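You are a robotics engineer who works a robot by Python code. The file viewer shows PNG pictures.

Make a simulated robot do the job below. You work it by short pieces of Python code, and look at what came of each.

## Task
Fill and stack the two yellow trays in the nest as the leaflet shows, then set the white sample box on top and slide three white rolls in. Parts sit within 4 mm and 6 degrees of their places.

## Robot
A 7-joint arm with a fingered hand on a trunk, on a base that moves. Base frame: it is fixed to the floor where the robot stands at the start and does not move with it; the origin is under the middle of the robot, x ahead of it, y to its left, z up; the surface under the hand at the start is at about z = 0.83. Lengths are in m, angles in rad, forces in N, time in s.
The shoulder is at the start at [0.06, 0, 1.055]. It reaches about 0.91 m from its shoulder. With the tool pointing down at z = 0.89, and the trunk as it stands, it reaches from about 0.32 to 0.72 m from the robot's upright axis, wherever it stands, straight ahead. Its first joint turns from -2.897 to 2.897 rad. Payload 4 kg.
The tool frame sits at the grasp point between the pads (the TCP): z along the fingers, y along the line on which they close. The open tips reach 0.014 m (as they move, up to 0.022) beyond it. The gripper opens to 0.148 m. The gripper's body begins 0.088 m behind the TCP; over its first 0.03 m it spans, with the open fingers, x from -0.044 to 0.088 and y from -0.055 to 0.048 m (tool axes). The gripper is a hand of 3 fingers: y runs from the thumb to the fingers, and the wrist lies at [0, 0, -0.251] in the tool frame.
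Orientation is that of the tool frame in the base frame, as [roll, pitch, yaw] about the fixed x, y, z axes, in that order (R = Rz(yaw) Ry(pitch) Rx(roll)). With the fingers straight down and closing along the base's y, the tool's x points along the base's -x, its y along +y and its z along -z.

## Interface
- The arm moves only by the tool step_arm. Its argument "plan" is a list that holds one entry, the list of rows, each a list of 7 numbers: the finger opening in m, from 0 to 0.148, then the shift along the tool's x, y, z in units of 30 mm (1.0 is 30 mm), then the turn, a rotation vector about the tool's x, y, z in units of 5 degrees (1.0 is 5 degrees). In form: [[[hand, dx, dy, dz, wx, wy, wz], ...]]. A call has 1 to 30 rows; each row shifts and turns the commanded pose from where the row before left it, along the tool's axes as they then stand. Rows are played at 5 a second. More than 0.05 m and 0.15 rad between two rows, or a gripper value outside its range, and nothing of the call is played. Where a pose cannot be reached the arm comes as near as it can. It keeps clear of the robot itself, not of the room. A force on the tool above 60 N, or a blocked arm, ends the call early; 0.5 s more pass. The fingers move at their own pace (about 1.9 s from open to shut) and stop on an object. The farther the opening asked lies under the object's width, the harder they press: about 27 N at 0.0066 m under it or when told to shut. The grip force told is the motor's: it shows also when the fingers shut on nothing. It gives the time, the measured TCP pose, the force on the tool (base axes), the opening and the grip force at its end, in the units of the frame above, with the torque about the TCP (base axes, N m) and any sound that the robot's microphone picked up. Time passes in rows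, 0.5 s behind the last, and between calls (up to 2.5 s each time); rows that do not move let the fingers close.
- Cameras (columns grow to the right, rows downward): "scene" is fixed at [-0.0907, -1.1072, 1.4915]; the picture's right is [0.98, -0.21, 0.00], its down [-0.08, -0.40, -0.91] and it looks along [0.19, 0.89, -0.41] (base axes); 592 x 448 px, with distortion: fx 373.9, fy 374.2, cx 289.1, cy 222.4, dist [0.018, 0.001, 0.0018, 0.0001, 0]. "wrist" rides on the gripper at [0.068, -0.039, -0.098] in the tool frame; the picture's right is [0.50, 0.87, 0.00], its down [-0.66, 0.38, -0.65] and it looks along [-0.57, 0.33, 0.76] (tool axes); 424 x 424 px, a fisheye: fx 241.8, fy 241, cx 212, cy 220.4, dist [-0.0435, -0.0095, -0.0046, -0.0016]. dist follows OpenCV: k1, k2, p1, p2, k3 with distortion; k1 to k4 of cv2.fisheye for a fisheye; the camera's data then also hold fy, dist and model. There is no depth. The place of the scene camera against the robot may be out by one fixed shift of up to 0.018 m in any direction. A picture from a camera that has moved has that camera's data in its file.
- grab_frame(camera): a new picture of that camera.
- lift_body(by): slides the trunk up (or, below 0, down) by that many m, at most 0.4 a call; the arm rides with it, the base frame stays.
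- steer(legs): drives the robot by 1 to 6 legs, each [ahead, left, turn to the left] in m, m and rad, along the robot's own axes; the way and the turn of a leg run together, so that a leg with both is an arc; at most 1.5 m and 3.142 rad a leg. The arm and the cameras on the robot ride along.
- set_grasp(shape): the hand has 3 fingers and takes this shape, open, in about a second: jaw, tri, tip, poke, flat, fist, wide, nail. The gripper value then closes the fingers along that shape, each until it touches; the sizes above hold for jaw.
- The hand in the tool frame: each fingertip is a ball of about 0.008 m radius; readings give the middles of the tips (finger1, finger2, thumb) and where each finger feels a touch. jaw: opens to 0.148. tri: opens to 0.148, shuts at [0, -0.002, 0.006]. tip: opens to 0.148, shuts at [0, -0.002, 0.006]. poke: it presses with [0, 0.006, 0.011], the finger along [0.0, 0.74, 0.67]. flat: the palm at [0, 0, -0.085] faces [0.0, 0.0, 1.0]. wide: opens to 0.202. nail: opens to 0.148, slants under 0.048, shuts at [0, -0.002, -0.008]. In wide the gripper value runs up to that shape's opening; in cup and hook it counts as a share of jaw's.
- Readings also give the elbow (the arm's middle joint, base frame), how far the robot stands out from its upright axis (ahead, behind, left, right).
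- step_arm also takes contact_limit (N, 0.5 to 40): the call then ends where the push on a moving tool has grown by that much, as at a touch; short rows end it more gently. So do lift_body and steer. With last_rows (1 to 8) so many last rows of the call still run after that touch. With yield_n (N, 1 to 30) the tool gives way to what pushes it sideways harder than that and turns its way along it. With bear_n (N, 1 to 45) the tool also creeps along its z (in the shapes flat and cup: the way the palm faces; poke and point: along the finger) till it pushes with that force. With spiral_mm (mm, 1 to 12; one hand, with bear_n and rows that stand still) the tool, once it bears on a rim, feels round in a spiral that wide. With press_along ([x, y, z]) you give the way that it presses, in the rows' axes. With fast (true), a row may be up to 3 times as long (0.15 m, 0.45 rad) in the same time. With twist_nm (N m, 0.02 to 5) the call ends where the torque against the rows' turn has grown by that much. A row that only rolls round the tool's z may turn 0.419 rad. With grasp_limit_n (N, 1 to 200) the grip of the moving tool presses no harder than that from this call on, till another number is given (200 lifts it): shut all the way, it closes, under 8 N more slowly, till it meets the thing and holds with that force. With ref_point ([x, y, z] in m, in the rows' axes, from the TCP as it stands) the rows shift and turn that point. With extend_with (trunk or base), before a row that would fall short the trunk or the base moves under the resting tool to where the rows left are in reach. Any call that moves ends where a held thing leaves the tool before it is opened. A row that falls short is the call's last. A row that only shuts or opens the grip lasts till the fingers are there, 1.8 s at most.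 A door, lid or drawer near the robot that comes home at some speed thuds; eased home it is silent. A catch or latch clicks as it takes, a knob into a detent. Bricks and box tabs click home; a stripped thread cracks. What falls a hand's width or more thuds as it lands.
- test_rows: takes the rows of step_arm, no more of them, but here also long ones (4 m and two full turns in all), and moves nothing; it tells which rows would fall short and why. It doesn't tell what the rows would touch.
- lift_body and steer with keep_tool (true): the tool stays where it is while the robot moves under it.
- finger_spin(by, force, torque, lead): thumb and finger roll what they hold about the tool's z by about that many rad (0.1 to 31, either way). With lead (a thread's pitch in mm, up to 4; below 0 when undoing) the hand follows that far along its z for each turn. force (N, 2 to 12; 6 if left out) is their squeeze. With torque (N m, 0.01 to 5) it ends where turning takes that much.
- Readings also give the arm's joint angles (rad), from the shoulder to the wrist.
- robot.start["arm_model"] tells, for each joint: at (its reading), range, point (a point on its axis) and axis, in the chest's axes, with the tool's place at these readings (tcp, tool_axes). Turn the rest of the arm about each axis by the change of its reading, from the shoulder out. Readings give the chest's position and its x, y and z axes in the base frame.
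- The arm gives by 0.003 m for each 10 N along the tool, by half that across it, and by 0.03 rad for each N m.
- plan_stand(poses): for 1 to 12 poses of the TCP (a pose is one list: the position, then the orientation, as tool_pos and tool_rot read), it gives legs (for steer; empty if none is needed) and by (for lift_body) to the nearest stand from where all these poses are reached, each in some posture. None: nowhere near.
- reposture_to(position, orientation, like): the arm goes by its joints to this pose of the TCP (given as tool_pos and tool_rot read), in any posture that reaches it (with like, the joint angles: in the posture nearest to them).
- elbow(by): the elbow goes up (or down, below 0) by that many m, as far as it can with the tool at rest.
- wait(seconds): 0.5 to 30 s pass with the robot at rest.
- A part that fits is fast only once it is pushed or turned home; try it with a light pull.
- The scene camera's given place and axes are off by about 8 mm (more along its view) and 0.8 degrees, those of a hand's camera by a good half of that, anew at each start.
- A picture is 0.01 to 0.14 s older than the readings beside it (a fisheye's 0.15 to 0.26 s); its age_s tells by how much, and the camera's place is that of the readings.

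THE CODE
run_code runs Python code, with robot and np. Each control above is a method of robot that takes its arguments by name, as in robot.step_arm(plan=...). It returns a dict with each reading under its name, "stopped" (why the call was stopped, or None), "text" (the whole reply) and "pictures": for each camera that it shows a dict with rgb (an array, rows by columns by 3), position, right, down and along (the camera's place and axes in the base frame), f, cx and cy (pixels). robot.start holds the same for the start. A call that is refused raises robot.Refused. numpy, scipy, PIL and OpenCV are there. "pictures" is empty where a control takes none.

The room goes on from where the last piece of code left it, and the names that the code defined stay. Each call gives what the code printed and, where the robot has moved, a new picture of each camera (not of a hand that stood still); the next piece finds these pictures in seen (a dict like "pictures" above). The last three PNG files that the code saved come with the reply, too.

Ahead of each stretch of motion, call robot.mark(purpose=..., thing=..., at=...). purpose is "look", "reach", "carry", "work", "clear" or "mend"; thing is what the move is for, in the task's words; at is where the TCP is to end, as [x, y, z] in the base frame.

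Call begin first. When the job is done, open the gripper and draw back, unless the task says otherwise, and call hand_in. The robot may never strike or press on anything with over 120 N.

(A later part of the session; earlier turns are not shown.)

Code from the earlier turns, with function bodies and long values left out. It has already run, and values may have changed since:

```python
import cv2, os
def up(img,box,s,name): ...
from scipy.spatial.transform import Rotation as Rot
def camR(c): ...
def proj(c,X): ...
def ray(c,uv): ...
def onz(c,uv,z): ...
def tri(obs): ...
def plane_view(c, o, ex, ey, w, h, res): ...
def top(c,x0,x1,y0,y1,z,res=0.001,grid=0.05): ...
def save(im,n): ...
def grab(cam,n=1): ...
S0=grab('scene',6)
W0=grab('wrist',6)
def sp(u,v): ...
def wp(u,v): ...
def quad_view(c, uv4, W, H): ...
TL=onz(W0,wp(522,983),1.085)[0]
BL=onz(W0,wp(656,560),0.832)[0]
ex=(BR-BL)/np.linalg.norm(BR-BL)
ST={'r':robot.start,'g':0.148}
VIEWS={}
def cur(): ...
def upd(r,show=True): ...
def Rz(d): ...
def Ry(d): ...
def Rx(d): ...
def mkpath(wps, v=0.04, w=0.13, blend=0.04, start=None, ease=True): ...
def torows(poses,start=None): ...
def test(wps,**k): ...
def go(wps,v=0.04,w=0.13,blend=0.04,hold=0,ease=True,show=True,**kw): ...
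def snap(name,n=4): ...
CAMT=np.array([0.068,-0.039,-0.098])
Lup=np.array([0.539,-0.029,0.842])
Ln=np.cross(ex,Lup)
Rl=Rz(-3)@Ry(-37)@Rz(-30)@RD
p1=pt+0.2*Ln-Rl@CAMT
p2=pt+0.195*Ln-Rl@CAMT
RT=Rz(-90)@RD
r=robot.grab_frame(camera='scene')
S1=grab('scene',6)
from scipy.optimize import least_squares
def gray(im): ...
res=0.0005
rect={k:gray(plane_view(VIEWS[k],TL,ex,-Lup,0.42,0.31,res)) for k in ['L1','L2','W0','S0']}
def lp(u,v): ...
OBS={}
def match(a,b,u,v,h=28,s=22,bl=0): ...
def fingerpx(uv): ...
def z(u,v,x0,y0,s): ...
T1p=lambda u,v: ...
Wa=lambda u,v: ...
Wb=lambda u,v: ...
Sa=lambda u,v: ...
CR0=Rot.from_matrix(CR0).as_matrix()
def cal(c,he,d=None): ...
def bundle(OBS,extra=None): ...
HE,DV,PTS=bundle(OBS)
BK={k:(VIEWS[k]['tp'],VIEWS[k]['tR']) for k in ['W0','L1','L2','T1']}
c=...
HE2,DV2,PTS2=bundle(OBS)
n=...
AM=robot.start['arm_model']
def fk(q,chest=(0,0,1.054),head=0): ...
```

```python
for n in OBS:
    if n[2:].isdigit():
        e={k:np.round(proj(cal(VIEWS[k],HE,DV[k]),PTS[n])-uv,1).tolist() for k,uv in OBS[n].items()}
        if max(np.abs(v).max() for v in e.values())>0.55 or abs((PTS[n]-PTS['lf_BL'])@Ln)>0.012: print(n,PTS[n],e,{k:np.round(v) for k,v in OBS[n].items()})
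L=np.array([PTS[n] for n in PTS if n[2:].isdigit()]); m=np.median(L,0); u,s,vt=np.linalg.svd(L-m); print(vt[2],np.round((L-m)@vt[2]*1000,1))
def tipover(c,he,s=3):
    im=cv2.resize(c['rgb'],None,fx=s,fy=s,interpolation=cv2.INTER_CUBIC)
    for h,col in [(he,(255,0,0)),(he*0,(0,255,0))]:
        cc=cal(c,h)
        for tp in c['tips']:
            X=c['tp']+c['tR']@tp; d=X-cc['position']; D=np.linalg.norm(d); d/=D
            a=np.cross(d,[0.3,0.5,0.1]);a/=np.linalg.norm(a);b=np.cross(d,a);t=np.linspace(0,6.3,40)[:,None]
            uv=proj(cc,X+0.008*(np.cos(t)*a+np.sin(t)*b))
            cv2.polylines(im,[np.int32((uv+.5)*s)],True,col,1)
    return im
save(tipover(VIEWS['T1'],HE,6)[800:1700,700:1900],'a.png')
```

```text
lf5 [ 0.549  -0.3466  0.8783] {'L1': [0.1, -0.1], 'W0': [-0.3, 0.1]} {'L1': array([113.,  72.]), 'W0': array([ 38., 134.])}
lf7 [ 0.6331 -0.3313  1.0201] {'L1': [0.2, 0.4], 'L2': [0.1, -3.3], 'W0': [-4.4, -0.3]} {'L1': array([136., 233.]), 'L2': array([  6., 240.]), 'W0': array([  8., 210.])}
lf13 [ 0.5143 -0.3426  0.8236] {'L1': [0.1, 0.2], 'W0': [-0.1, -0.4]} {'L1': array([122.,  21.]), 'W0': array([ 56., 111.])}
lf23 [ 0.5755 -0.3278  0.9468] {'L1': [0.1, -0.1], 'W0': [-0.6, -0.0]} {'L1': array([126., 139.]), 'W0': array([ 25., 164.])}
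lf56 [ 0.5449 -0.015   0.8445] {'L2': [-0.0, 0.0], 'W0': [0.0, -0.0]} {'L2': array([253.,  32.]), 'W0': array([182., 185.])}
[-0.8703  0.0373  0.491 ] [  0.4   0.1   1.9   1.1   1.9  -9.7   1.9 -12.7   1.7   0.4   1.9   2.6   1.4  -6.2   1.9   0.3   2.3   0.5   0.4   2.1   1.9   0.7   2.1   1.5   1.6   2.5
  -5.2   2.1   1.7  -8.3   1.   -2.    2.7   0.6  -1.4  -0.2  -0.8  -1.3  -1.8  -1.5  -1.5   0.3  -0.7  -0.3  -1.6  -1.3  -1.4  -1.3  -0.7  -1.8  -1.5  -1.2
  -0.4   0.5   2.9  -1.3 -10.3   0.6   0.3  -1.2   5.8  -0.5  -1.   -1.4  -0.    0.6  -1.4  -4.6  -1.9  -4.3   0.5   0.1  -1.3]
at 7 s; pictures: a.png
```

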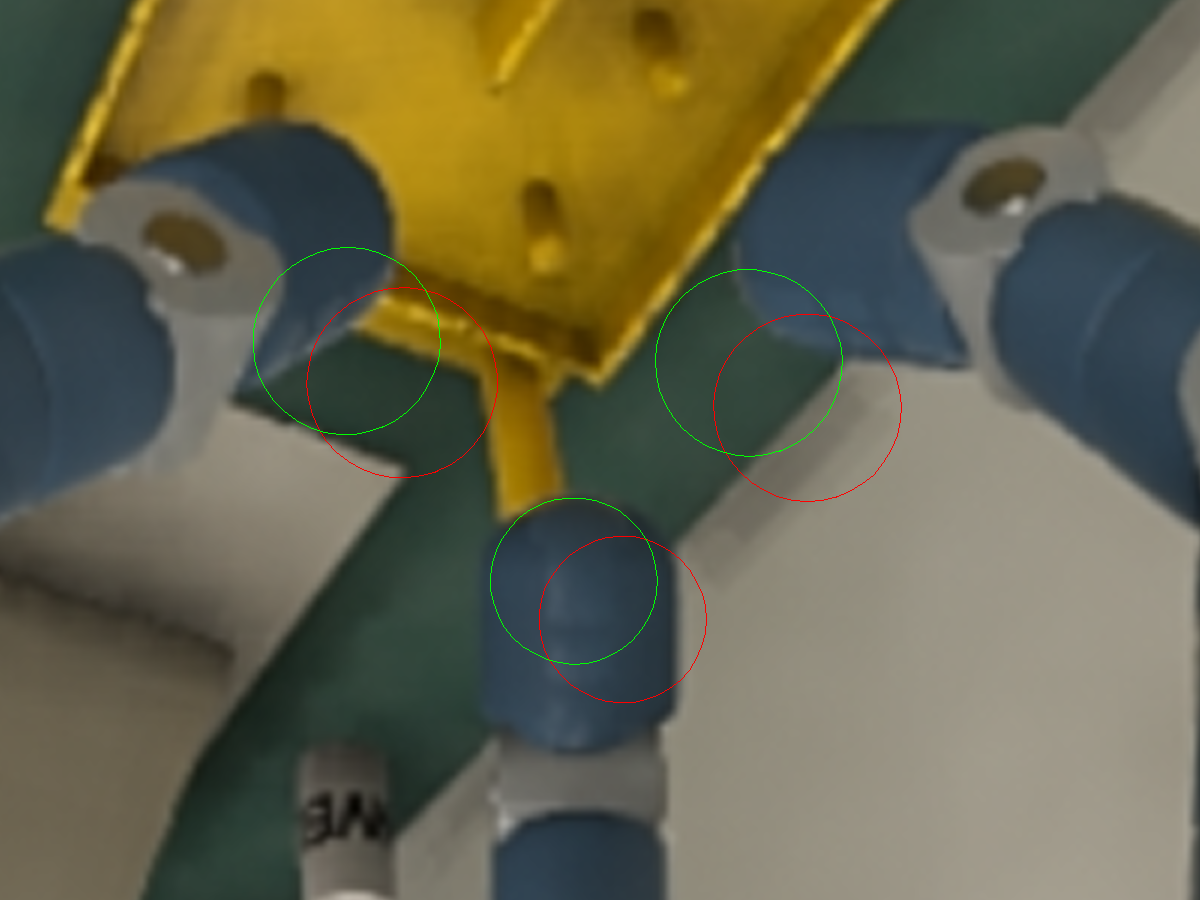

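```python
r=upd(robot.wait(seconds=0.5)); print(r['text'])
c=snap('T1b',6)
print(c['position'],c['tR'].T@(c['position']-c['tp']))
save(tipover(c,HE,6)[800:1700,700:1900],'a.png')
bad=[n for n in PTS if n[2:].isdigit() and (abs((PTS[n]-m)@vt[2])>0.0035 or n=='lf7')]
for n in bad: OBS.pop(n)
OBS.pop('lf_TL')
HE,DV,PTS=bundle(OBS)
```

```text
t 7.5 pos [0.6449, 0.2044, 1.0104] rot [2.984, -0.001, 1.573] F [0.3, 0.4, 0.3] w 0.0369 gf 0.0 stop None
   | mean force: [0.11, -0.25, -0.06]
time_s: 7.5
tool_pos: [0.6449, 0.2044, 1.0104]
tool_rot: [2.984, -0.001, 1.573]
contact_force: [0.3, 0.4, 0.3]
mean force: [0.11, -0.25, -0.06]
ft_torque: [0.0, 0.01, 0.0]
gripper_width: 0.0369
grasp_force: 0.0
shape: jaw
fingertips: [[0.0222, 0.0124, 0.0053], [-0.0221, 0.013, 0.0062], [0.0005, -0.0252, 0.0056]]
joint angles: [-0.478, 0.768, -0.25, 0.977, 0.133, 1.264, 0.278]
elbow: [0.2949, 0.112, 1.2701]
trunk travel left (down, up): [-0.49, 0.1]
robot x, y, heading: [0.0008, -0.0005, -0.002]
stands out: [0.681, 0.285, 0.327, 0.261]
chest position: [-0.0008, -0.0001, 1.0541]
chest axes: [[1.0, 0.0, -0.0001], [0.0, 1.0, -0.0001], [0.0001, 0.0001, 1.0]]
[0.5919 0.2745 1.1013] [ 0.0703 -0.0379 -0.098 ]
he [-0.0007 -0.0067  0.0033  0.0076 -0.01    0.0042  0.0066 -0.0067 -0.0133  0.01    0.0174  0.0076] 
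sd [0.001  0.0013 0.0013 0.0025 0.0021 0.0023 0.0064 0.0065 0.0069 0.0043 0.0043 0.0081]
L1 47 rms 0.09 [ 0.0004  0.0011  0.0001  0.0045 -0.0002 -0.0007]
L2 60 rms 202.39 [-0.0001 -0.0027 -0.0011 -0.0007 -0.0002 -0.001 ]
S0 14 rms 0.18 [-0. -0. -0. -0. -0. -0.]
T1 12 rms 0.21 [0.     0.0002 0.0001 0.0002 0.0003 0.0018]
W0 68 rms 0.24 [-0.0003  0.0014  0.0009 -0.0011 -0.0014  0.0024]
at 7 s; pictures: scene, wrist, a.png
```

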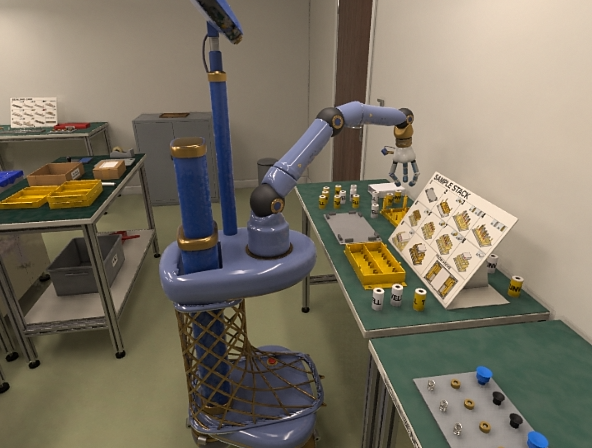

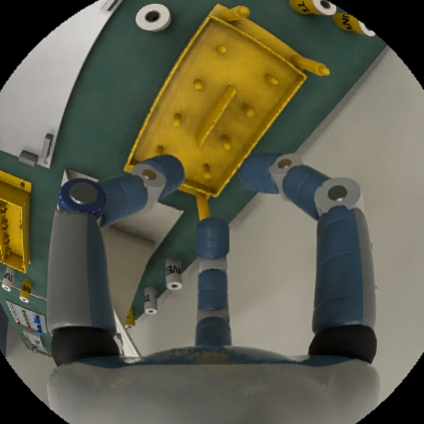

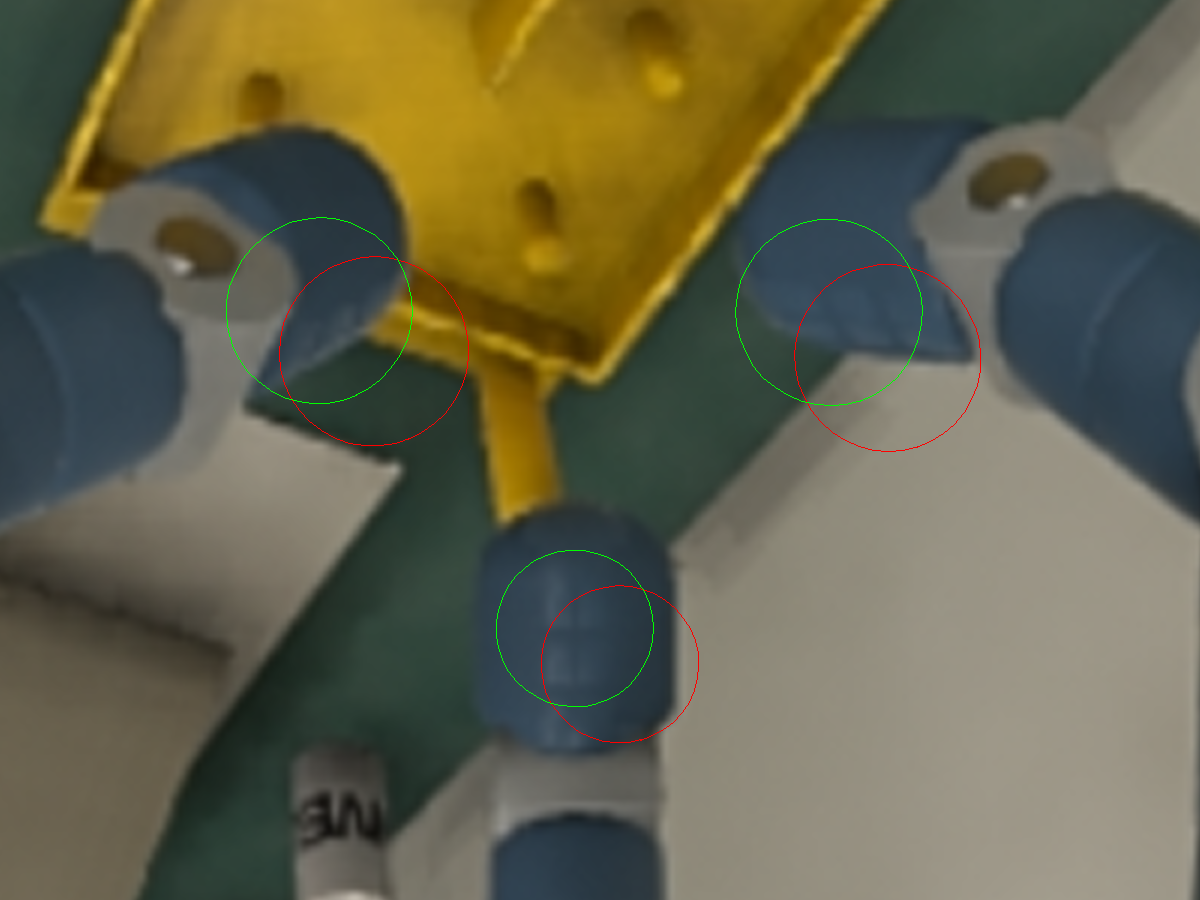

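```python
print(p1,p2,Rot.from_matrix(Rl).as_euler('xyz'))
for n in list(OBS):
    if n[2:].isdigit() and 'L2' in OBS[n] and OBS[n]['L2'][0]<25: 
        OBS[n].pop('L2')
        if len(OBS[n])<2: OBS.pop(n)
def cal2(c,he,d=None):
    c=cal(c,he,d)
    if c['model']=='fisheye' and len(he)>12:
        c['f']=241.8*(1+he[12]); c['fy']=241.0*(1+he[12]+he[16]); c['cx']=212+he[13]*241; c['cy']=220.4+he[14]*241; c['dist']=W0['dist']+np.array([he[15],0,0,0])
    return c
def bundle2(OBS,sp=0.0004,sr=0.0015,si=1e-5,extra=None,quiet=False):
    names=list(OBS); vs=sorted({k for o in OBS.values() for k in o})
    X0=np.array([tri([(VIEWS[k],uv) for k,uv in OBS[n].items()])[0] for n in names])
    lf=[i for i,n in enumerate(names) if n[:2]=='lf']
    idx={k:([i for i,n in enumerate(names) if k in OBS[n]],np.array([OBS[n][k] for n in names if k in OBS[n]])) for k in vs}
    N=20
    def f(x):
        he=x[:N]; D=x[N:N+6*len(vs)].reshape(-1,6); X=x[N+6*len(vs):].reshape(-1,3)
        r=[he[:3]/0.003,he[3:6]/0.006,he[6:9]/0.012,he[9:12]/0.014,he[12:17]/si,(D[:,:3]/sp).ravel(),(D[:,3:]/sr).ravel()]
        r.append(((X[lf]-BL)@(Ln+he[17]*ex+he[18]*Lup)-he[19])/0.0001)
        for k,d in zip(vs,D):
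            i,uv=idx[k]; e=(proj(cal2(VIEWS[k],he,d),X[i])-uv).ravel()/0.3
            r.append(e/(1+(e/2)**2)**.25)
        if extra: r.append(extra(dict(zip(names,X)),he))
        return np.concatenate(r)
    s=least_squares(f,np.r_[np.zeros(N+6*len(vs)),X0.ravel()],x_scale=0.001)
    x=s.x; cov=np.linalg.inv(s.jac.T@s.jac)
    he=x[:N]; D=dict(zip(vs,x[N:N+6*len(vs)].reshape(-1,6))); X=dict(zip(names,x[N+6*len(vs):].reshape(-1,3)))
    print('cost',s.cost,'he',he,'\nsd',np.sqrt(np.diag(cov))[:17])
    for k in vs:
        i,uv=idx[k]; e=proj(cal2(VIEWS[k],he,D[k]),np.array([X[names[j]] for j in i]))-uv
        print(k,len(i),'rms',np.sqrt((e**2).mean()).round(2),D[k])
    return he,D,X
for kw in [dict(),dict(si=0.01),dict(sp=0.002,sr=0.004)]:
    print(kw); HE,DV,PTS=bundle2(OBS,**kw)
    print({n:PTS[n] for n in ['rW_a','rW_r2','nest_BR','nest_FR','lf_BL','lt_BL']})
```

```text
[ 0.5296 -0.2486  1.0267] [ 0.5423 -0.0439  1.0198] [2.7813 0.5482 2.4633]
{}
cost 114.33303102809838 he [-0.0012 -0.0068  0.0022  0.0034 -0.0109  0.0026  0.0054 -0.0128 -0.0157  0.0074  0.0184  0.0069 -0.     -0.     -0.     -0.     -0.     -0.0008 -0.0477
 -0.0084] 
sd [0.0009 0.0011 0.0012 0.002  0.0018 0.002  0.0056 0.0055 0.0059 0.0037 0.0039 0.0071 0.     0.     0.     0.     0.    ]
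L1 40 rms 0.08 [ 0.0005  0.0015  0.0001  0.0054  0.0007 -0.0002]
L2 50 rms 0.12 [-0.0002 -0.0035 -0.0009 -0.0016 -0.0005 -0.0014]
S0 14 rms 0.14 [-0. -0. -0.  0. -0. -0.]
T1 12 rms 0.32 [ 0.0001  0.0004 -0.      0.0005  0.0003  0.0025]
W0 68 rms 0.16 [-0.0003  0.0016  0.0009 -0.0006 -0.0023  0.0018]
{'rW_a': array([0.5564, 0.2826, 0.8777]), 'rW_r2': array([ 0.3766, -0.3106,  0.8752]), 'nest_BR': array([0.4949, 0.0526, 0.8257]), 'nest_FR': array([0.3305, 0.0615, 0.822 ]), 'lf_BL': array([0.5215, 0.059 , 0.822 ]), 'lt_BL': array([0.7349, 0.3136, 0.836 ])}
{'si': 0.01}
cost 104.66199124345593 he [ 0.0008 -0.0077  0.0032 -0.0005 -0.0087  0.0013  0.0019 -0.012  -0.0168  0.0072  0.0165  0.0084  0.0051 -0.0028 -0.0074 -0.0056 -0.0029  0.003  -0.0475
 -0.0085] 
sd [0.0013 0.0011 0.0012 0.0031 0.0032 0.002  0.0057 0.0056 0.0059 0.0038 0.0039 0.0071 0.0028 0.0025 0.0023 0.0018 0.0017]
L1 40 rms 0.1 [ 0.0005  0.0015 -0.      0.0039  0.0007 -0.0006]
L2 50 rms 0.13 [-0.0002 -0.0032 -0.0008 -0.0011 -0.001  -0.0012]
S0 14 rms 0.17 [-0.  0.  0. -0.  0.  0.]
T1 12 rms 0.22 [ 0.0001  0.0004 -0.0002  0.0015 -0.0001  0.0004]
W0 68 rms 0.15 [-0.0004  0.0014  0.001  -0.0006 -0.0018  0.0035]
{'rW_a': array([0.5565, 0.2846, 0.8764]), 'rW_r2': array([ 0.3753, -0.3101,  0.8749]), 'nest_BR': array([0.4949, 0.0537, 0.8236]), 'nest_FR': array([0.3297, 0.0618, 0.8215]), 'lf_BL': array([0.5208, 0.0602, 0.8207]), 'lt_BL': array([0.7346, 0.3144, 0.8365])}
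{'sp': 0.002, 'sr': 0.004}
cost 26.687113113842848 he [-0.0016 -0.0007 -0.001   0.0013 -0.0008  0.0006  0.0002 -0.0005 -0.0106  0.0086  0.0108 -0.0004 -0.      0.      0.     -0.     -0.     -0.0096 -0.0454
 -0.0062] 
sd [0.002  0.002  0.0024 0.0034 0.0034 0.0037 0.0069 0.0075 0.0066 0.0045 0.0046 0.0076 0.     0.     0.     0.     0.    ]
L1 40 rms 0.06 [-0.0006  0.0015  0.0007  0.0039  0.0018  0.001 ]
L2 50 rms 0.12 [ 0.     -0.0053 -0.0007 -0.0028 -0.0017  0.0016]
S0 14 rms 0.14 [ 0.  0.  0. -0.  0.  0.]
T1 12 rms 0.16 [ 0.0005  0.001  -0.0006  0.001   0.0017  0.0012]
W0 68 rms 0.09 [ 0.0001  0.0028  0.0009  0.     -0.0025 -0.0018]
{'rW_a': array([0.5607, 0.2832, 0.8811]), 'rW_r2': array([ 0.3755, -0.3062,  0.8807]), 'nest_BR': array([0.4969, 0.0543, 0.8306]), 'nest_FR': array([0.3333, 0.0647, 0.8275]), 'lf_BL': array([0.5224, 0.0602, 0.8279]), 'lt_BL': array([0.7386, 0.3121, 0.84  ])}
at 7 s; pictures: none, as the robot has not moved
```

```python
def lk(a,b,uv):
    p,st,_=cv2.calcOpticalFlowPyrLK(cv2.cvtColor(a['rgb'],cv2.COLOR_RGB2GRAY),cv2.cvtColor(b['rgb'],cv2.COLOR_RGB2GRAY),np.float32([uv]).reshape(-1,1,2),None,winSize=(13,13),maxLevel=1)
    return p.reshape(-1,2)[0].astype(float)
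OBS['rib_L']={'T1':T1p(758,538),'W0':Wa(481,503)}
OBS['rib_R']={'T1':T1p(537,882),'W0':Wa(314,447)}
OBS['lt_flFL']={'T1':T1p(650,20)}; OBS.pop('lt_flFL')
for n,o in OBS.items():
    if 'T1' in o:
        uv=o.pop('T1'); o['T1b']=lk(VIEWS['T1'],VIEWS['T1b'],uv); print(n,o['T1b']-uv,end='; ')
LOOSE={'L1','L2'}
def bundle3(OBS,extra=None,he0=None):
    names=list(OBS); vs=sorted({k for o in OBS.values() for k in o})
    X0=np.array([tri([(VIEWS[k],uv) for k,uv in OBS[n].items()])[0] for n in names])
    lf=[i for i,n in enumerate(names) if n[:2]=='lf']
    idx={k:([i for i,n in enumerate(names) if k in OBS[n]],np.array([OBS[n][k] for n in names if k in OBS[n]])) for k in vs}
    N=15; sg=np.array([[0.005]*3+[0.008]*3 if k in LOOSE else [0.0006]*3+[0.0015]*3 for k in vs])
    ID=dict(W0); ID['tp']=np.zeros(3); ID['tR']=np.eye(3)
    def f(x):
        he=x[:N]; D=x[N:N+6*len(vs)].reshape(-1,6); X=x[N+6*len(vs):].reshape(-1,3)
        r=[he[:3]/0.003,he[3:6]/0.006,he[6:9]/0.012,he[9:12]/0.014,(D/sg).ravel()]
        r.append(((X[lf]-BL)@(Ln+he[12]*ex+he[13]*Lup)-he[14])/0.0001)
        f2=np.array([[-0.071,0.041,0.006],[-0.0225,0.013,0.006],[-0.0303,0.0175,-0.07]])
        r.append((proj(cal(ID,he),f2)[:,0]-np.array([212.6,212.5,213.2]))/0.6)
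        for k,d in zip(vs,D):
            i,uv=idx[k]; e=(proj(cal(VIEWS[k],he,d),X[i])-uv).ravel()/0.3
            r.append(e/(1+(e/2)**2)**.25)
        if extra: r.append(extra(dict(zip(names,X)),he))
        return np.concatenate(r)
    s=least_squares(f,np.r_[np.zeros(N+6*len(vs)),X0.ravel()],x_scale=0.001)
    x=s.x; cov=np.linalg.inv(s.jac.T@s.jac)
    he=x[:N]; D=dict(zip(vs,x[N:N+6*len(vs)].reshape(-1,6))); X=dict(zip(names,x[N+6*len(vs):].reshape(-1,3)))
    print('cost',s.cost,'he',he,'\nsd',np.sqrt(np.diag(cov))[:12])
    for k in vs:
        i,uv=idx[k]; e=proj(cal(VIEWS[k],he,D[k]),np.array([X[names[j]] for j in i]))-uv
        print(k,len(i),'rms',np.sqrt((e**2).mean()).round(2),D[k])
    return he,D,X
def lev(X,he):
    zs=np.array([X[n][2] for n in X if n[:2] in('rW','rY')]); 
    return np.r_[(zs-zs.mean())/0.0005,(X['nest_BR'][2]-X['nest_FR'][2])/0.0005,(X['ut_tBR'][2]-X['ut_tBL'][2])/0.0007,(X['lt_BL'][2]-X['lt_FL'][2])/0.0007,(X['rib_L'][2]-X['rib_R'][2])/0.001]
HE,DV,PTS=bundle3(OBS,lev)
for n in PTS:
    if not n[2:].isdigit(): print(n,PTS[n],{k:np.round(proj(cal(VIEWS[k],HE,DV[k]),PTS[n])-uv,1).tolist() for k,uv in OBS[n].items()})
def V(k): return cal(VIEWS[k],HE,DV.get(k))
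save(top(V('T1b'),0.52,0.80,0.02,0.42,0.832,res=0.0003,grid=0.02),'a.png')
```

```text
rW_a [-0.5    -0.0378]; rY_f1 [-0.3359 -0.003 ]; rW_r2 [-0.6168  0.1905]; rY_r3 [-0.4641  0.1789]; lt_BL [-0.5822  0.0621]; lt_FL [-0.5515 -0.0015]; post_BL [-0.6544  0.0371]; nest_BR [-0.7864  0.0478]; lf_BL [-0.6379  0.5485]; ut_hBL [-0.5153  0.2362]; ut_fBL [-0.97    0.0794]; ut_tBR [-0.551   0.3002]; rib_L [-0.9292 -0.1117]; rib_R [-0.288   0.1019]; cost 33.09551281317205 he [-0.0015  0.0002 -0.0017  0.0035 -0.0009 -0.0046 -0.0002  0.0009 -0.0118  0.0047  0.0097 -0.0084 -0.0098 -0.0442 -0.0051] 
sd [0.0016 0.0012 0.0026 0.0021 0.0023 0.0028 0.0055 0.0064 0.0054 0.0025 0.0035 0.0048]
L1 40 rms 0.06 [-0.0015 -0.0007 -0.0009  0.0041  0.0053 -0.0009]
L2 50 rms 0.15 [-0.0004 -0.0079 -0.0013 -0.0031  0.0012 -0.0008]
S0 14 rms 0.21 [-0.  0. -0.  0.  0.  0.]
T1b 14 rms 0.16 [-0.0001  0.     -0.0002  0.0007  0.0002  0.0013]
W0 70 rms 0.14 [ 0.0001  0.0001  0.0003  0.0007 -0.001  -0.0013]
rW_a [0.5617 0.2822 0.8825] {'W0': [0.1, 0.1], 'S0': [-0.0, 0.8], 'T1b': [0.0, 0.0]}
rY_f1 [0.6832 0.3961 0.8823] {'W0': [0.2, 0.1], 'S0': [-0.1, -0.1], 'T1b': [-0.0, 0.1]}
rY_f2 [0.7382 0.4235 0.8824] {'W0': [0.0, -0.0], 'S0': [0.1, -0.0]}
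rW_b [0.6291 0.4323 0.8824] {'W0': [0.1, -0.1], 'S0': [0.2, -0.2]}
rY_3 [0.5249 0.4106 0.8824] {'W0': [-0.1, 0.0], 'S0': [-0.1, -0.1]}
rW_r1 [ 0.3148 -0.3119  0.8824] {'W0': [-0.0, -0.0], 'S0': [0.0, -0.0]}
rW_r2 [ 0.3737 -0.3053  0.8823] {'W0': [-0.0, -0.0], 'S0': [-0.0, -0.1], 'T1b': [0.0, 0.0]}
rY_r3 [ 0.4258 -0.339   0.8826] {'W0': [-0.1, -0.0], 'S0': [-0.0, -0.0], 'T1b': [0.2, -0.5]}
lt_BL [0.7399 0.3102 0.8415] {'W0': [-0.3, 0.3], 'L2': [-1.3, 0.0], 'T1b': [-0.1, -0.4]}
lt_FL [0.6076 0.3097 0.8412] {'W0': [-0.3, 0.4], 'T1b': [-0.1, -0.1]}
post_BL [0.7227 0.3211 0.8968] {'W0': [-0.2, -0.4], 'L2': [0.2, 0.1], 'S0': [0.0, 0.1], 'T1b': [0.0, 0.0]}
nest_BR [0.4966 0.0536 0.8318] {'W0': [-0.0, 0.0], 'T1b': [-0.0, -0.0]}
nest_FR [0.3329 0.0636 0.8318] {'W0': [0.0, -0.0], 'S0': [0.0, 0.0]}
lf_BL [0.5221 0.0591 0.8296] {'W0': [-0.0, 0.1], 'L2': [0.1, -0.1], 'S0': [-0.2, 0.2], 'T1b': [0.1, 0.2]}
ut_hBL [0.445  0.0038 0.8298] {'W0': [-0.3, 0.1], 'T1b': [-0.2, -0.2]}
ut_fBL [0.4638 0.0116 0.8278] {'W0': [0.0, -0.0], 'T1b': [0.0, 0.0]}
ut_hFR [ 0.3332 -0.2177  0.8296] {'W0': [0.1, -0.1], 'S0': [0.2, -0.0]}
ut_tBR [ 0.4473 -0.2141  0.863 ] {'W0': [0.2, 0.0], 'S0': [-0.1, 0.4], 'T1b': [0.1, 0.2]}
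ut_tBL [ 0.4621 -0.008   0.8627] {'W0': [-0.0, -0.1], 'S0': [0.0, -0.5]}
rib_L [0.6735 0.2468 0.8542] {'W0': [1.0, 0.2], 'T1b': [-0.0, 0.1]}
rib_R [0.6741 0.1674 0.8551] {'W0': [0.0, -0.6], 'T1b': [0.1, 0.0]}
at 7 s; pictures: a.png
```

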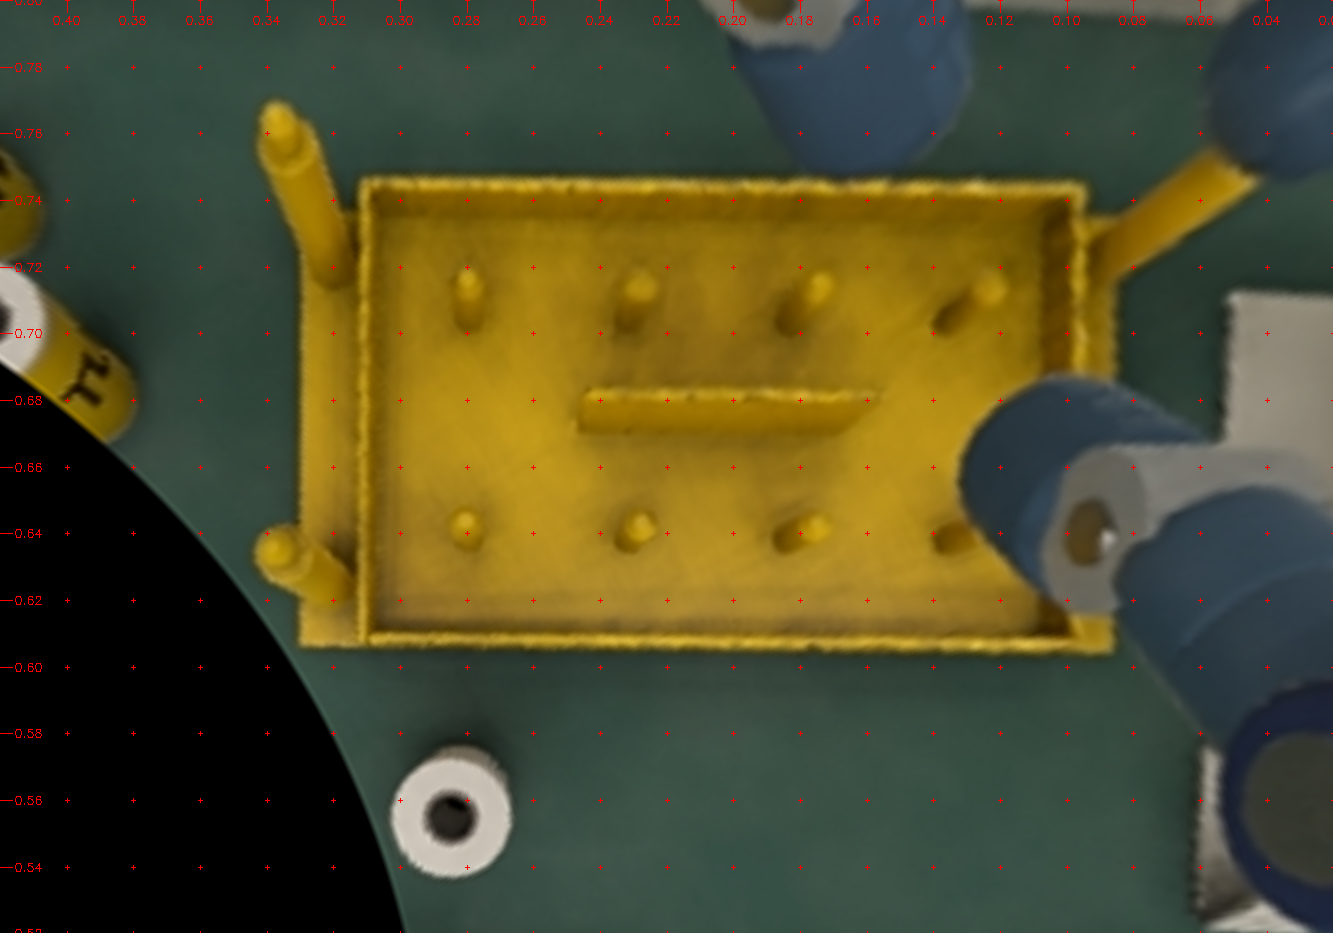

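```python
def meas():
    r=ST['r']; return np.array(r['tool_pos'],float),Rot.from_euler('xyz',r['tool_rot']).as_matrix()
ST['cmd']=meas()
def cur(): return ST['cmd']
def play(poses,hold=0,show=True,**kw):
    poses=list(poses)+[poses[-1]]*hold
    while poses:
        ch,poses=poses[:30],poses[30:]
        r=upd(robot.step_arm(plan=[torows(ch)],**kw),show); ST['g']=ch[-1][2]
        p,R=meas(); ST['cmd']=(ch[-1][0],ch[-1][1])
        if r['stopped'] or 'short' in r['text'] or any(k in kw for k in('bear_n','yield_n','spiral_mm')):
            ST['cmd']=(p,R)
            if r['stopped']: break
    if show: print('   err mm',np.round((p-ch[-1][0])*1000,1),'deg',np.round(np.degrees(Rot.from_matrix(R@ch[-1][1].T).as_rotvec()),2))
    return r
def go(wps,v=0.04,w=0.13,blend=0.04,hold=0,ease=True,show=True,**kw):
    return play(mkpath(wps,v=v,w=w,blend=blend,ease=ease),hold=hold,show=show,**kw)
def snap(name,n=4):
    c=grab('wrist',n); c['tp'],c['tR']=meas(); c['tips']=np.array(ST['r']['fingertips']); VIEWS[name]=c; return V(name)
RTg=Rz(-0.47)@RT
robot.mark(purpose='reach',thing='lower yellow tray',at=[0.6752,0.207,0.851])
go([([0.6752,0.207,0.93],RTg,0.028),([0.6752,0.207,0.895],RTg,0.028)],hold=3)
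c=snap('T2')
print(ST['r']['fingertips'])
save(top(c,0.56,0.78,0.06,0.36,0.830,res=0.00025,grid=0.02),'a.png')
```

```text
t 9.1 pos [0.6761, 0.2068, 0.8945] rot [3.141, 0.004, 1.564] F [0.2, -0.1, -0.5] w 0.028 gf 0.0 stop None
   | mean force: [-0.16, 0.18, -0.14]
   | joints allow a turn about the tool's z of: [2.793, -3.491]
   err mm [ 0.9 -0.2 -0.5] deg [-0.23 -0.03  0.08]
[[0.0192, 0.012, 0.006], [-0.0195, 0.0115, 0.0061], [0.0002, -0.0223, 0.0058]]
at 9 s; pictures: scene, wrist, a.png
```

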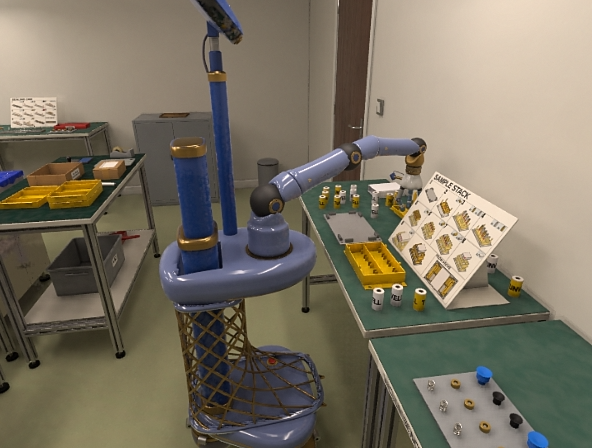

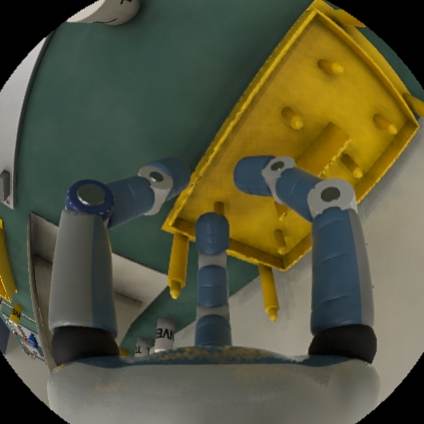

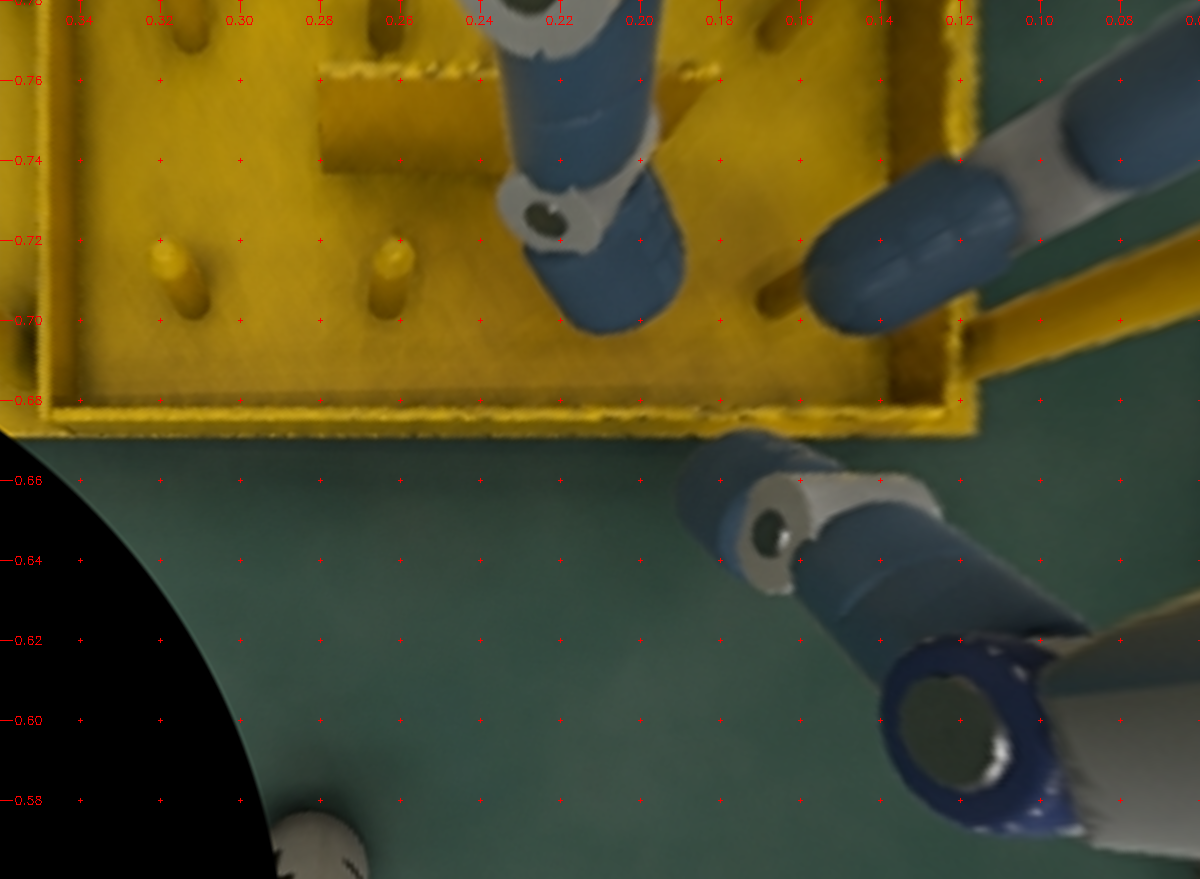

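```python
S2=grab('scene',6); VIEWS['S2']=S2
a=cv2.resize(S1['rgb'][165:260,310:450],None,fx=8,fy=8,interpolation=cv2.INTER_CUBIC); b=cv2.resize(S2['rgb'][165:260,310:450],None,fx=8,fy=8,interpolation=cv2.INTER_CUBIC)
save(np.vstack([a,b]),'b.png')
c=snap('T2')
save(top(c,0.50,0.86,0.0,0.42,0.830,res=0.0003,grid=0.02),'a.png')
up(c['rgb'],(0,0,424,424),3,'c.png')
print(ST['r']['text'])
```

```text
time_s: 9.1
tool_pos: [0.6761, 0.2068, 0.8945]
tool_rot: [3.141, 0.004, 1.564]
contact_force: [0.2, -0.1, -0.5]
mean force: [-0.16, 0.18, -0.14]
ft_torque: [0.0, 0.04, 0.02]
gripper_width: 0.028
grasp_force: 0.0
shape: jaw
fingertips: [[0.0192, 0.012, 0.006], [-0.0195, 0.0115, 0.0061], [0.0002, -0.0223, 0.0058]]
joint angles: [-0.375, 1.176, -0.197, 0.531, 0.182, 1.443, 0.281]
elbow: [0.365, 0.1114, 1.1524]
joints allow a turn about the tool's z of: [2.793, -3.491]
trunk travel left (down, up): [-0.49, 0.1]
robot x, y, heading: [0.0008, -0.0005, -0.002]
stands out: [0.725, 0.285, 0.327, 0.261]
chest position: [-0.0008, -0.0001, 1.0541]
chest axes: [[1.0, 0.0, -0.0001], [0.0, 1.0, -0.0001], [0.0001, 0.0001, 1.0]]
at 9 s; pictures: b.png, a.png, c.png
```

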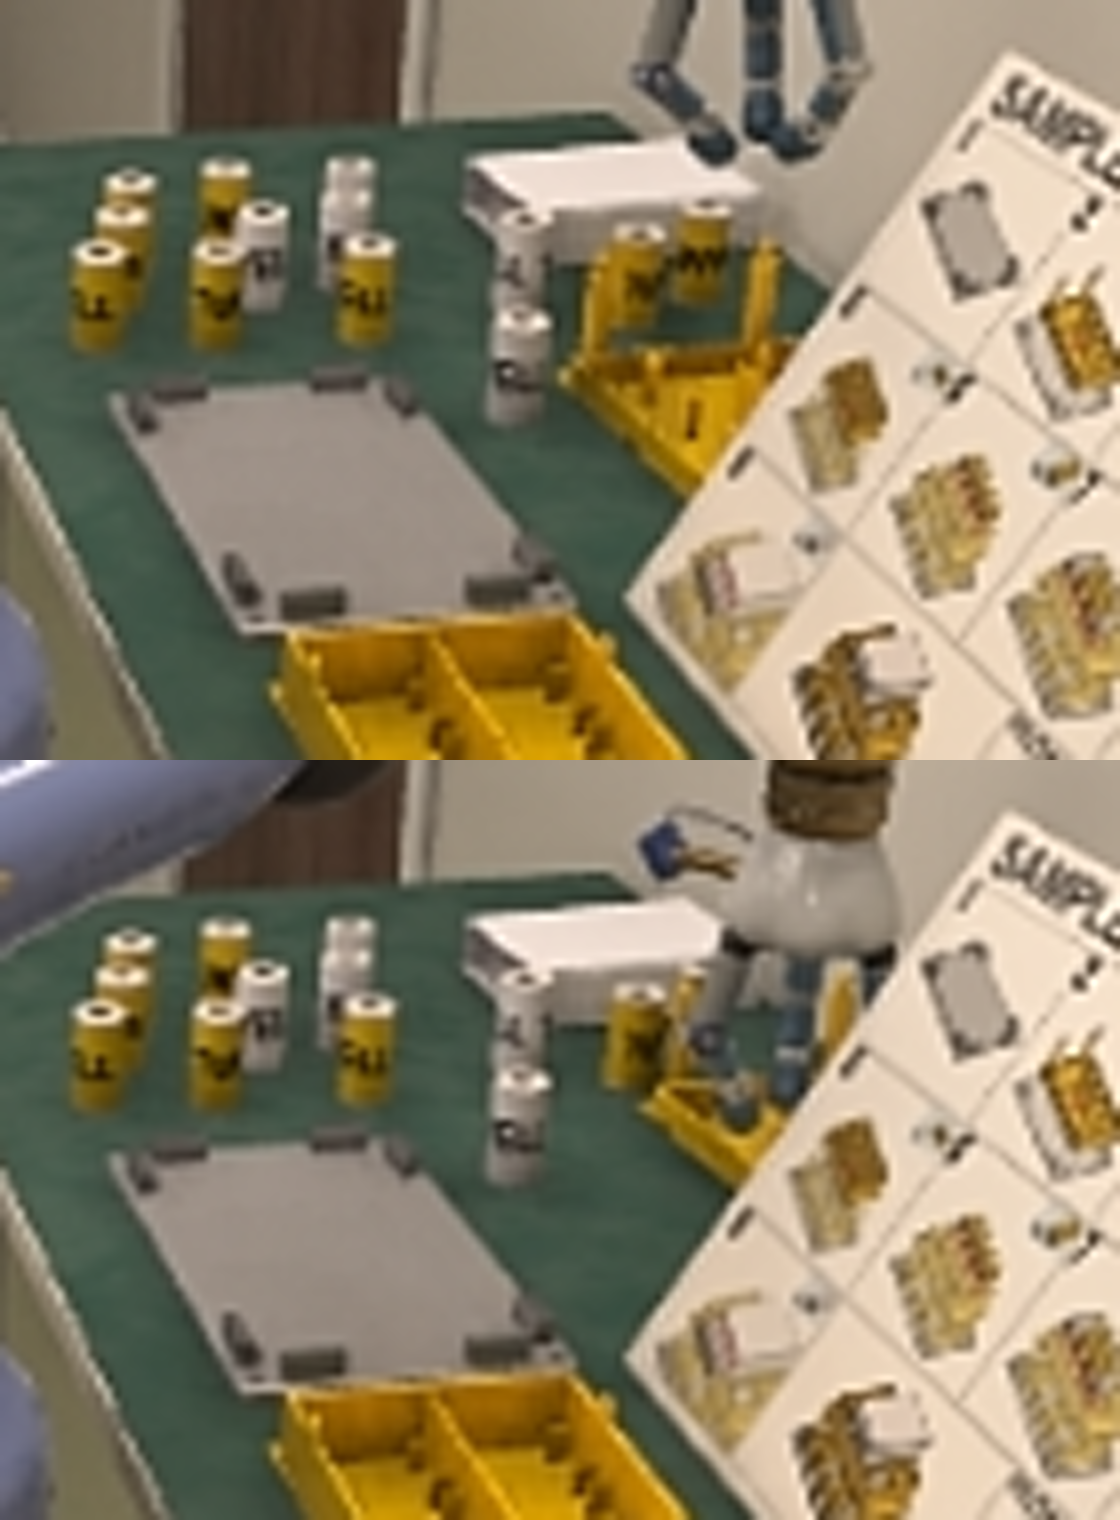

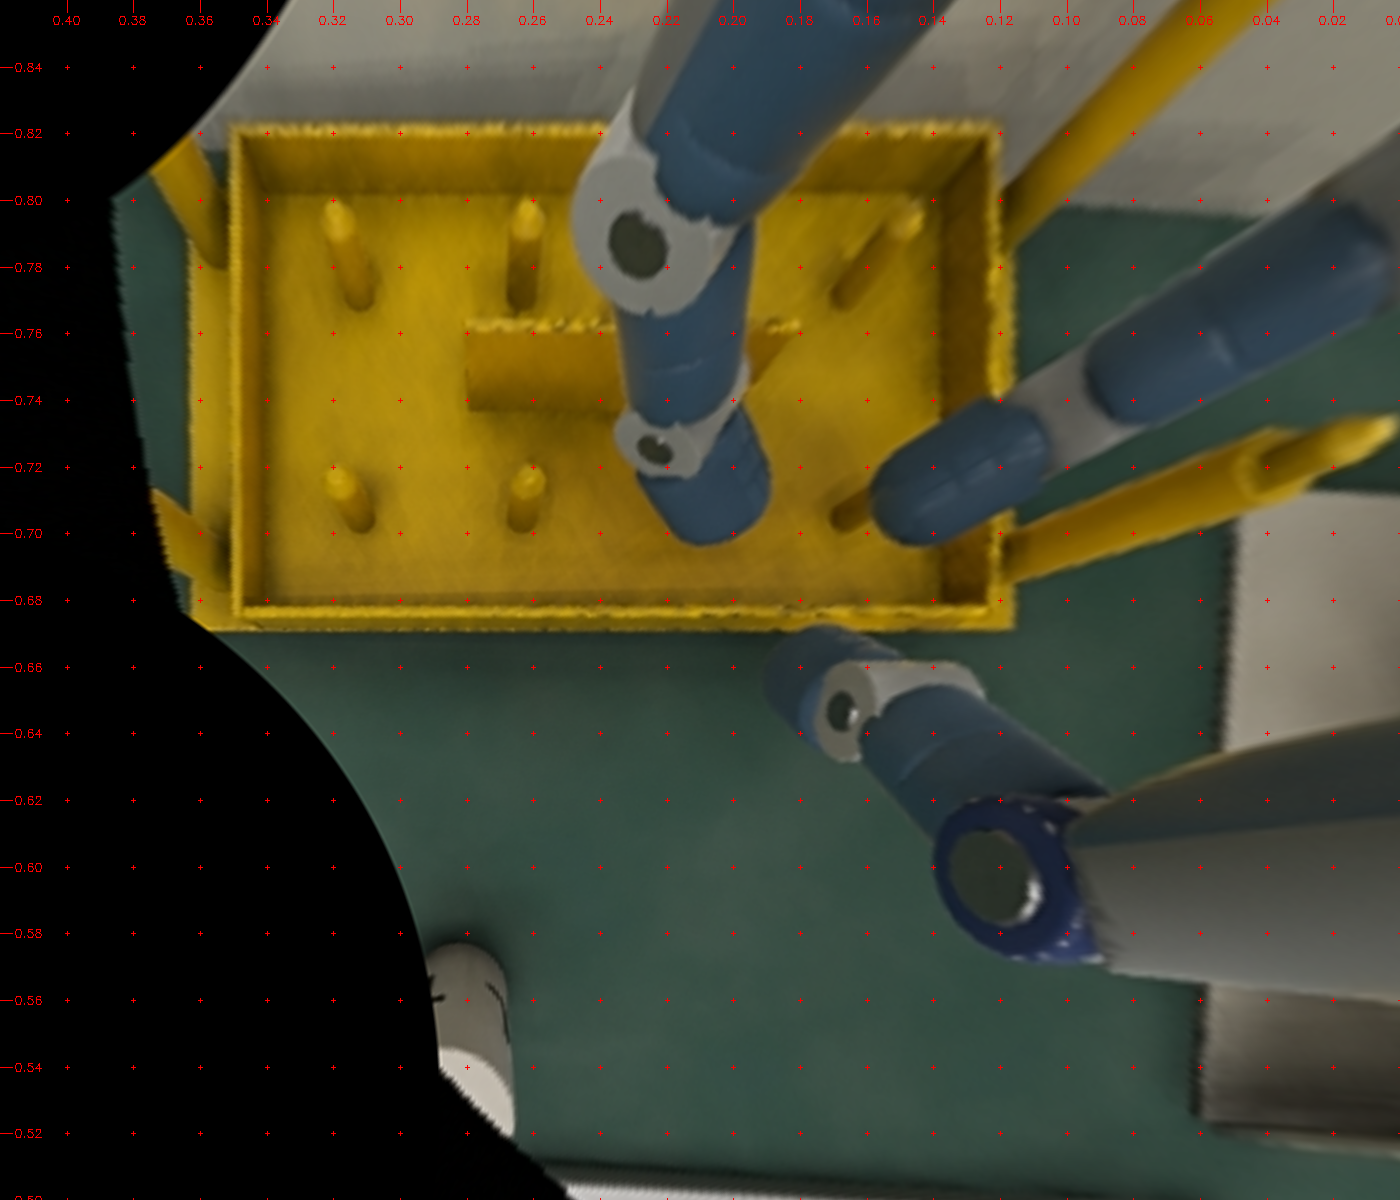

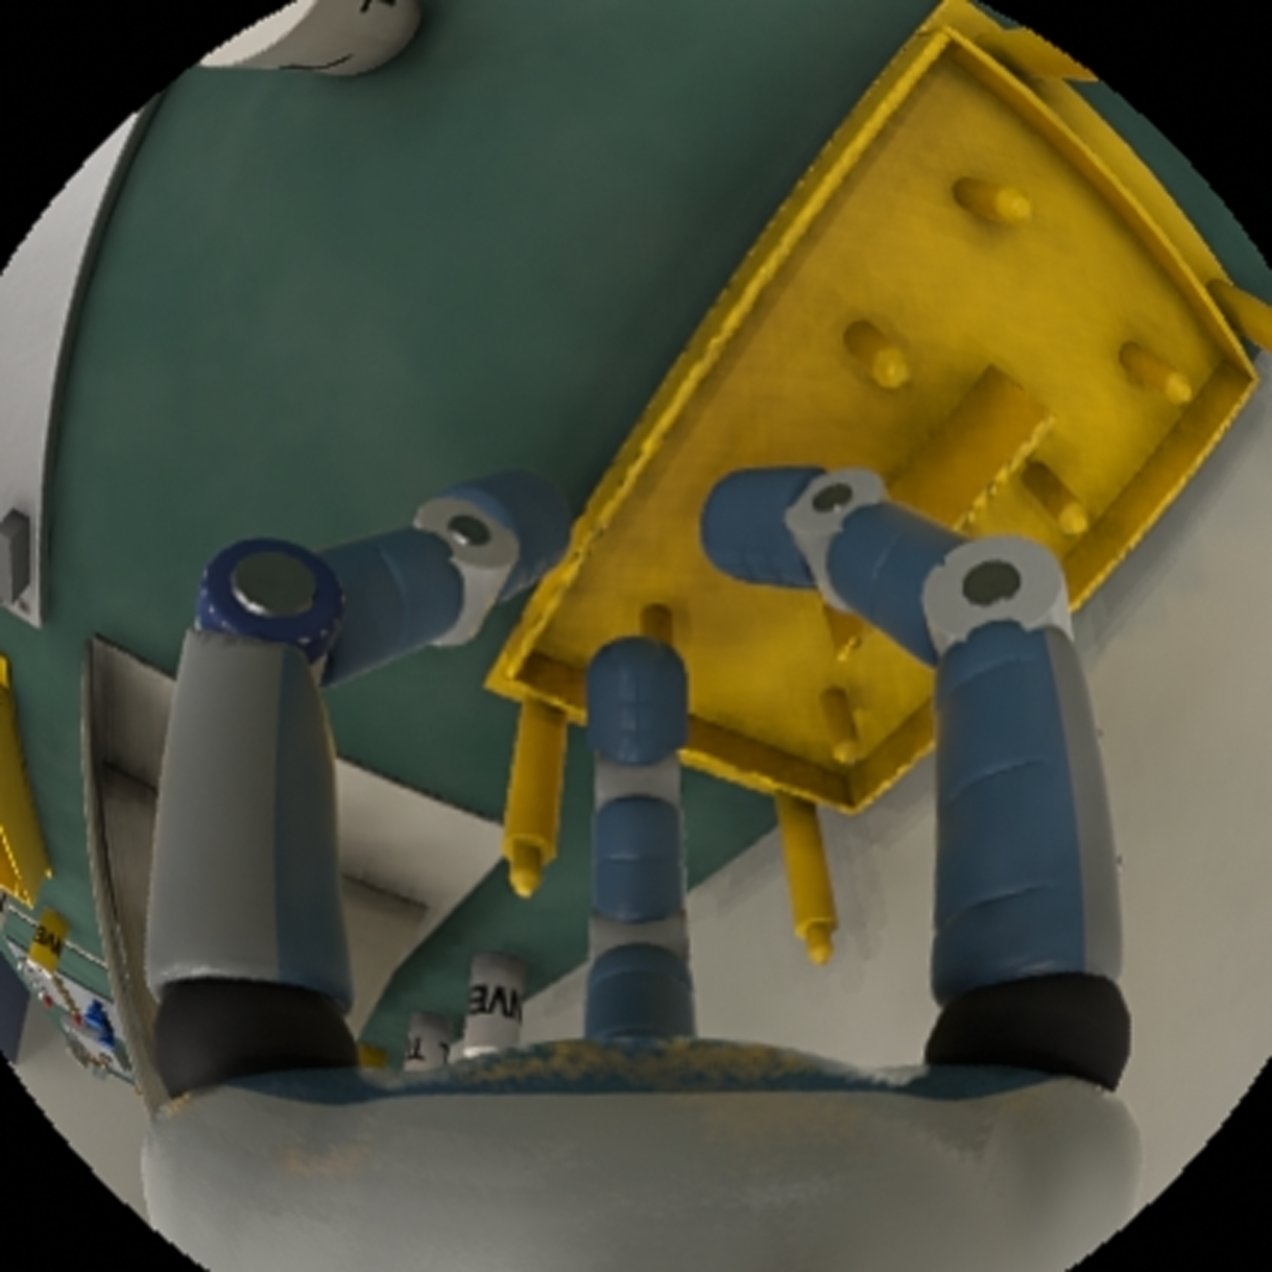

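```python
up(W0['rgb'],(330,150,424,380),6,'a.png')
up(VIEWS['T1b']['rgb'],(100,200,230,350),8,'b.png')
up(S0['rgb'],(290,100,592,448),4,'c.png')
```

```text
at 9 s; pictures: a.png, b.png, c.png
```

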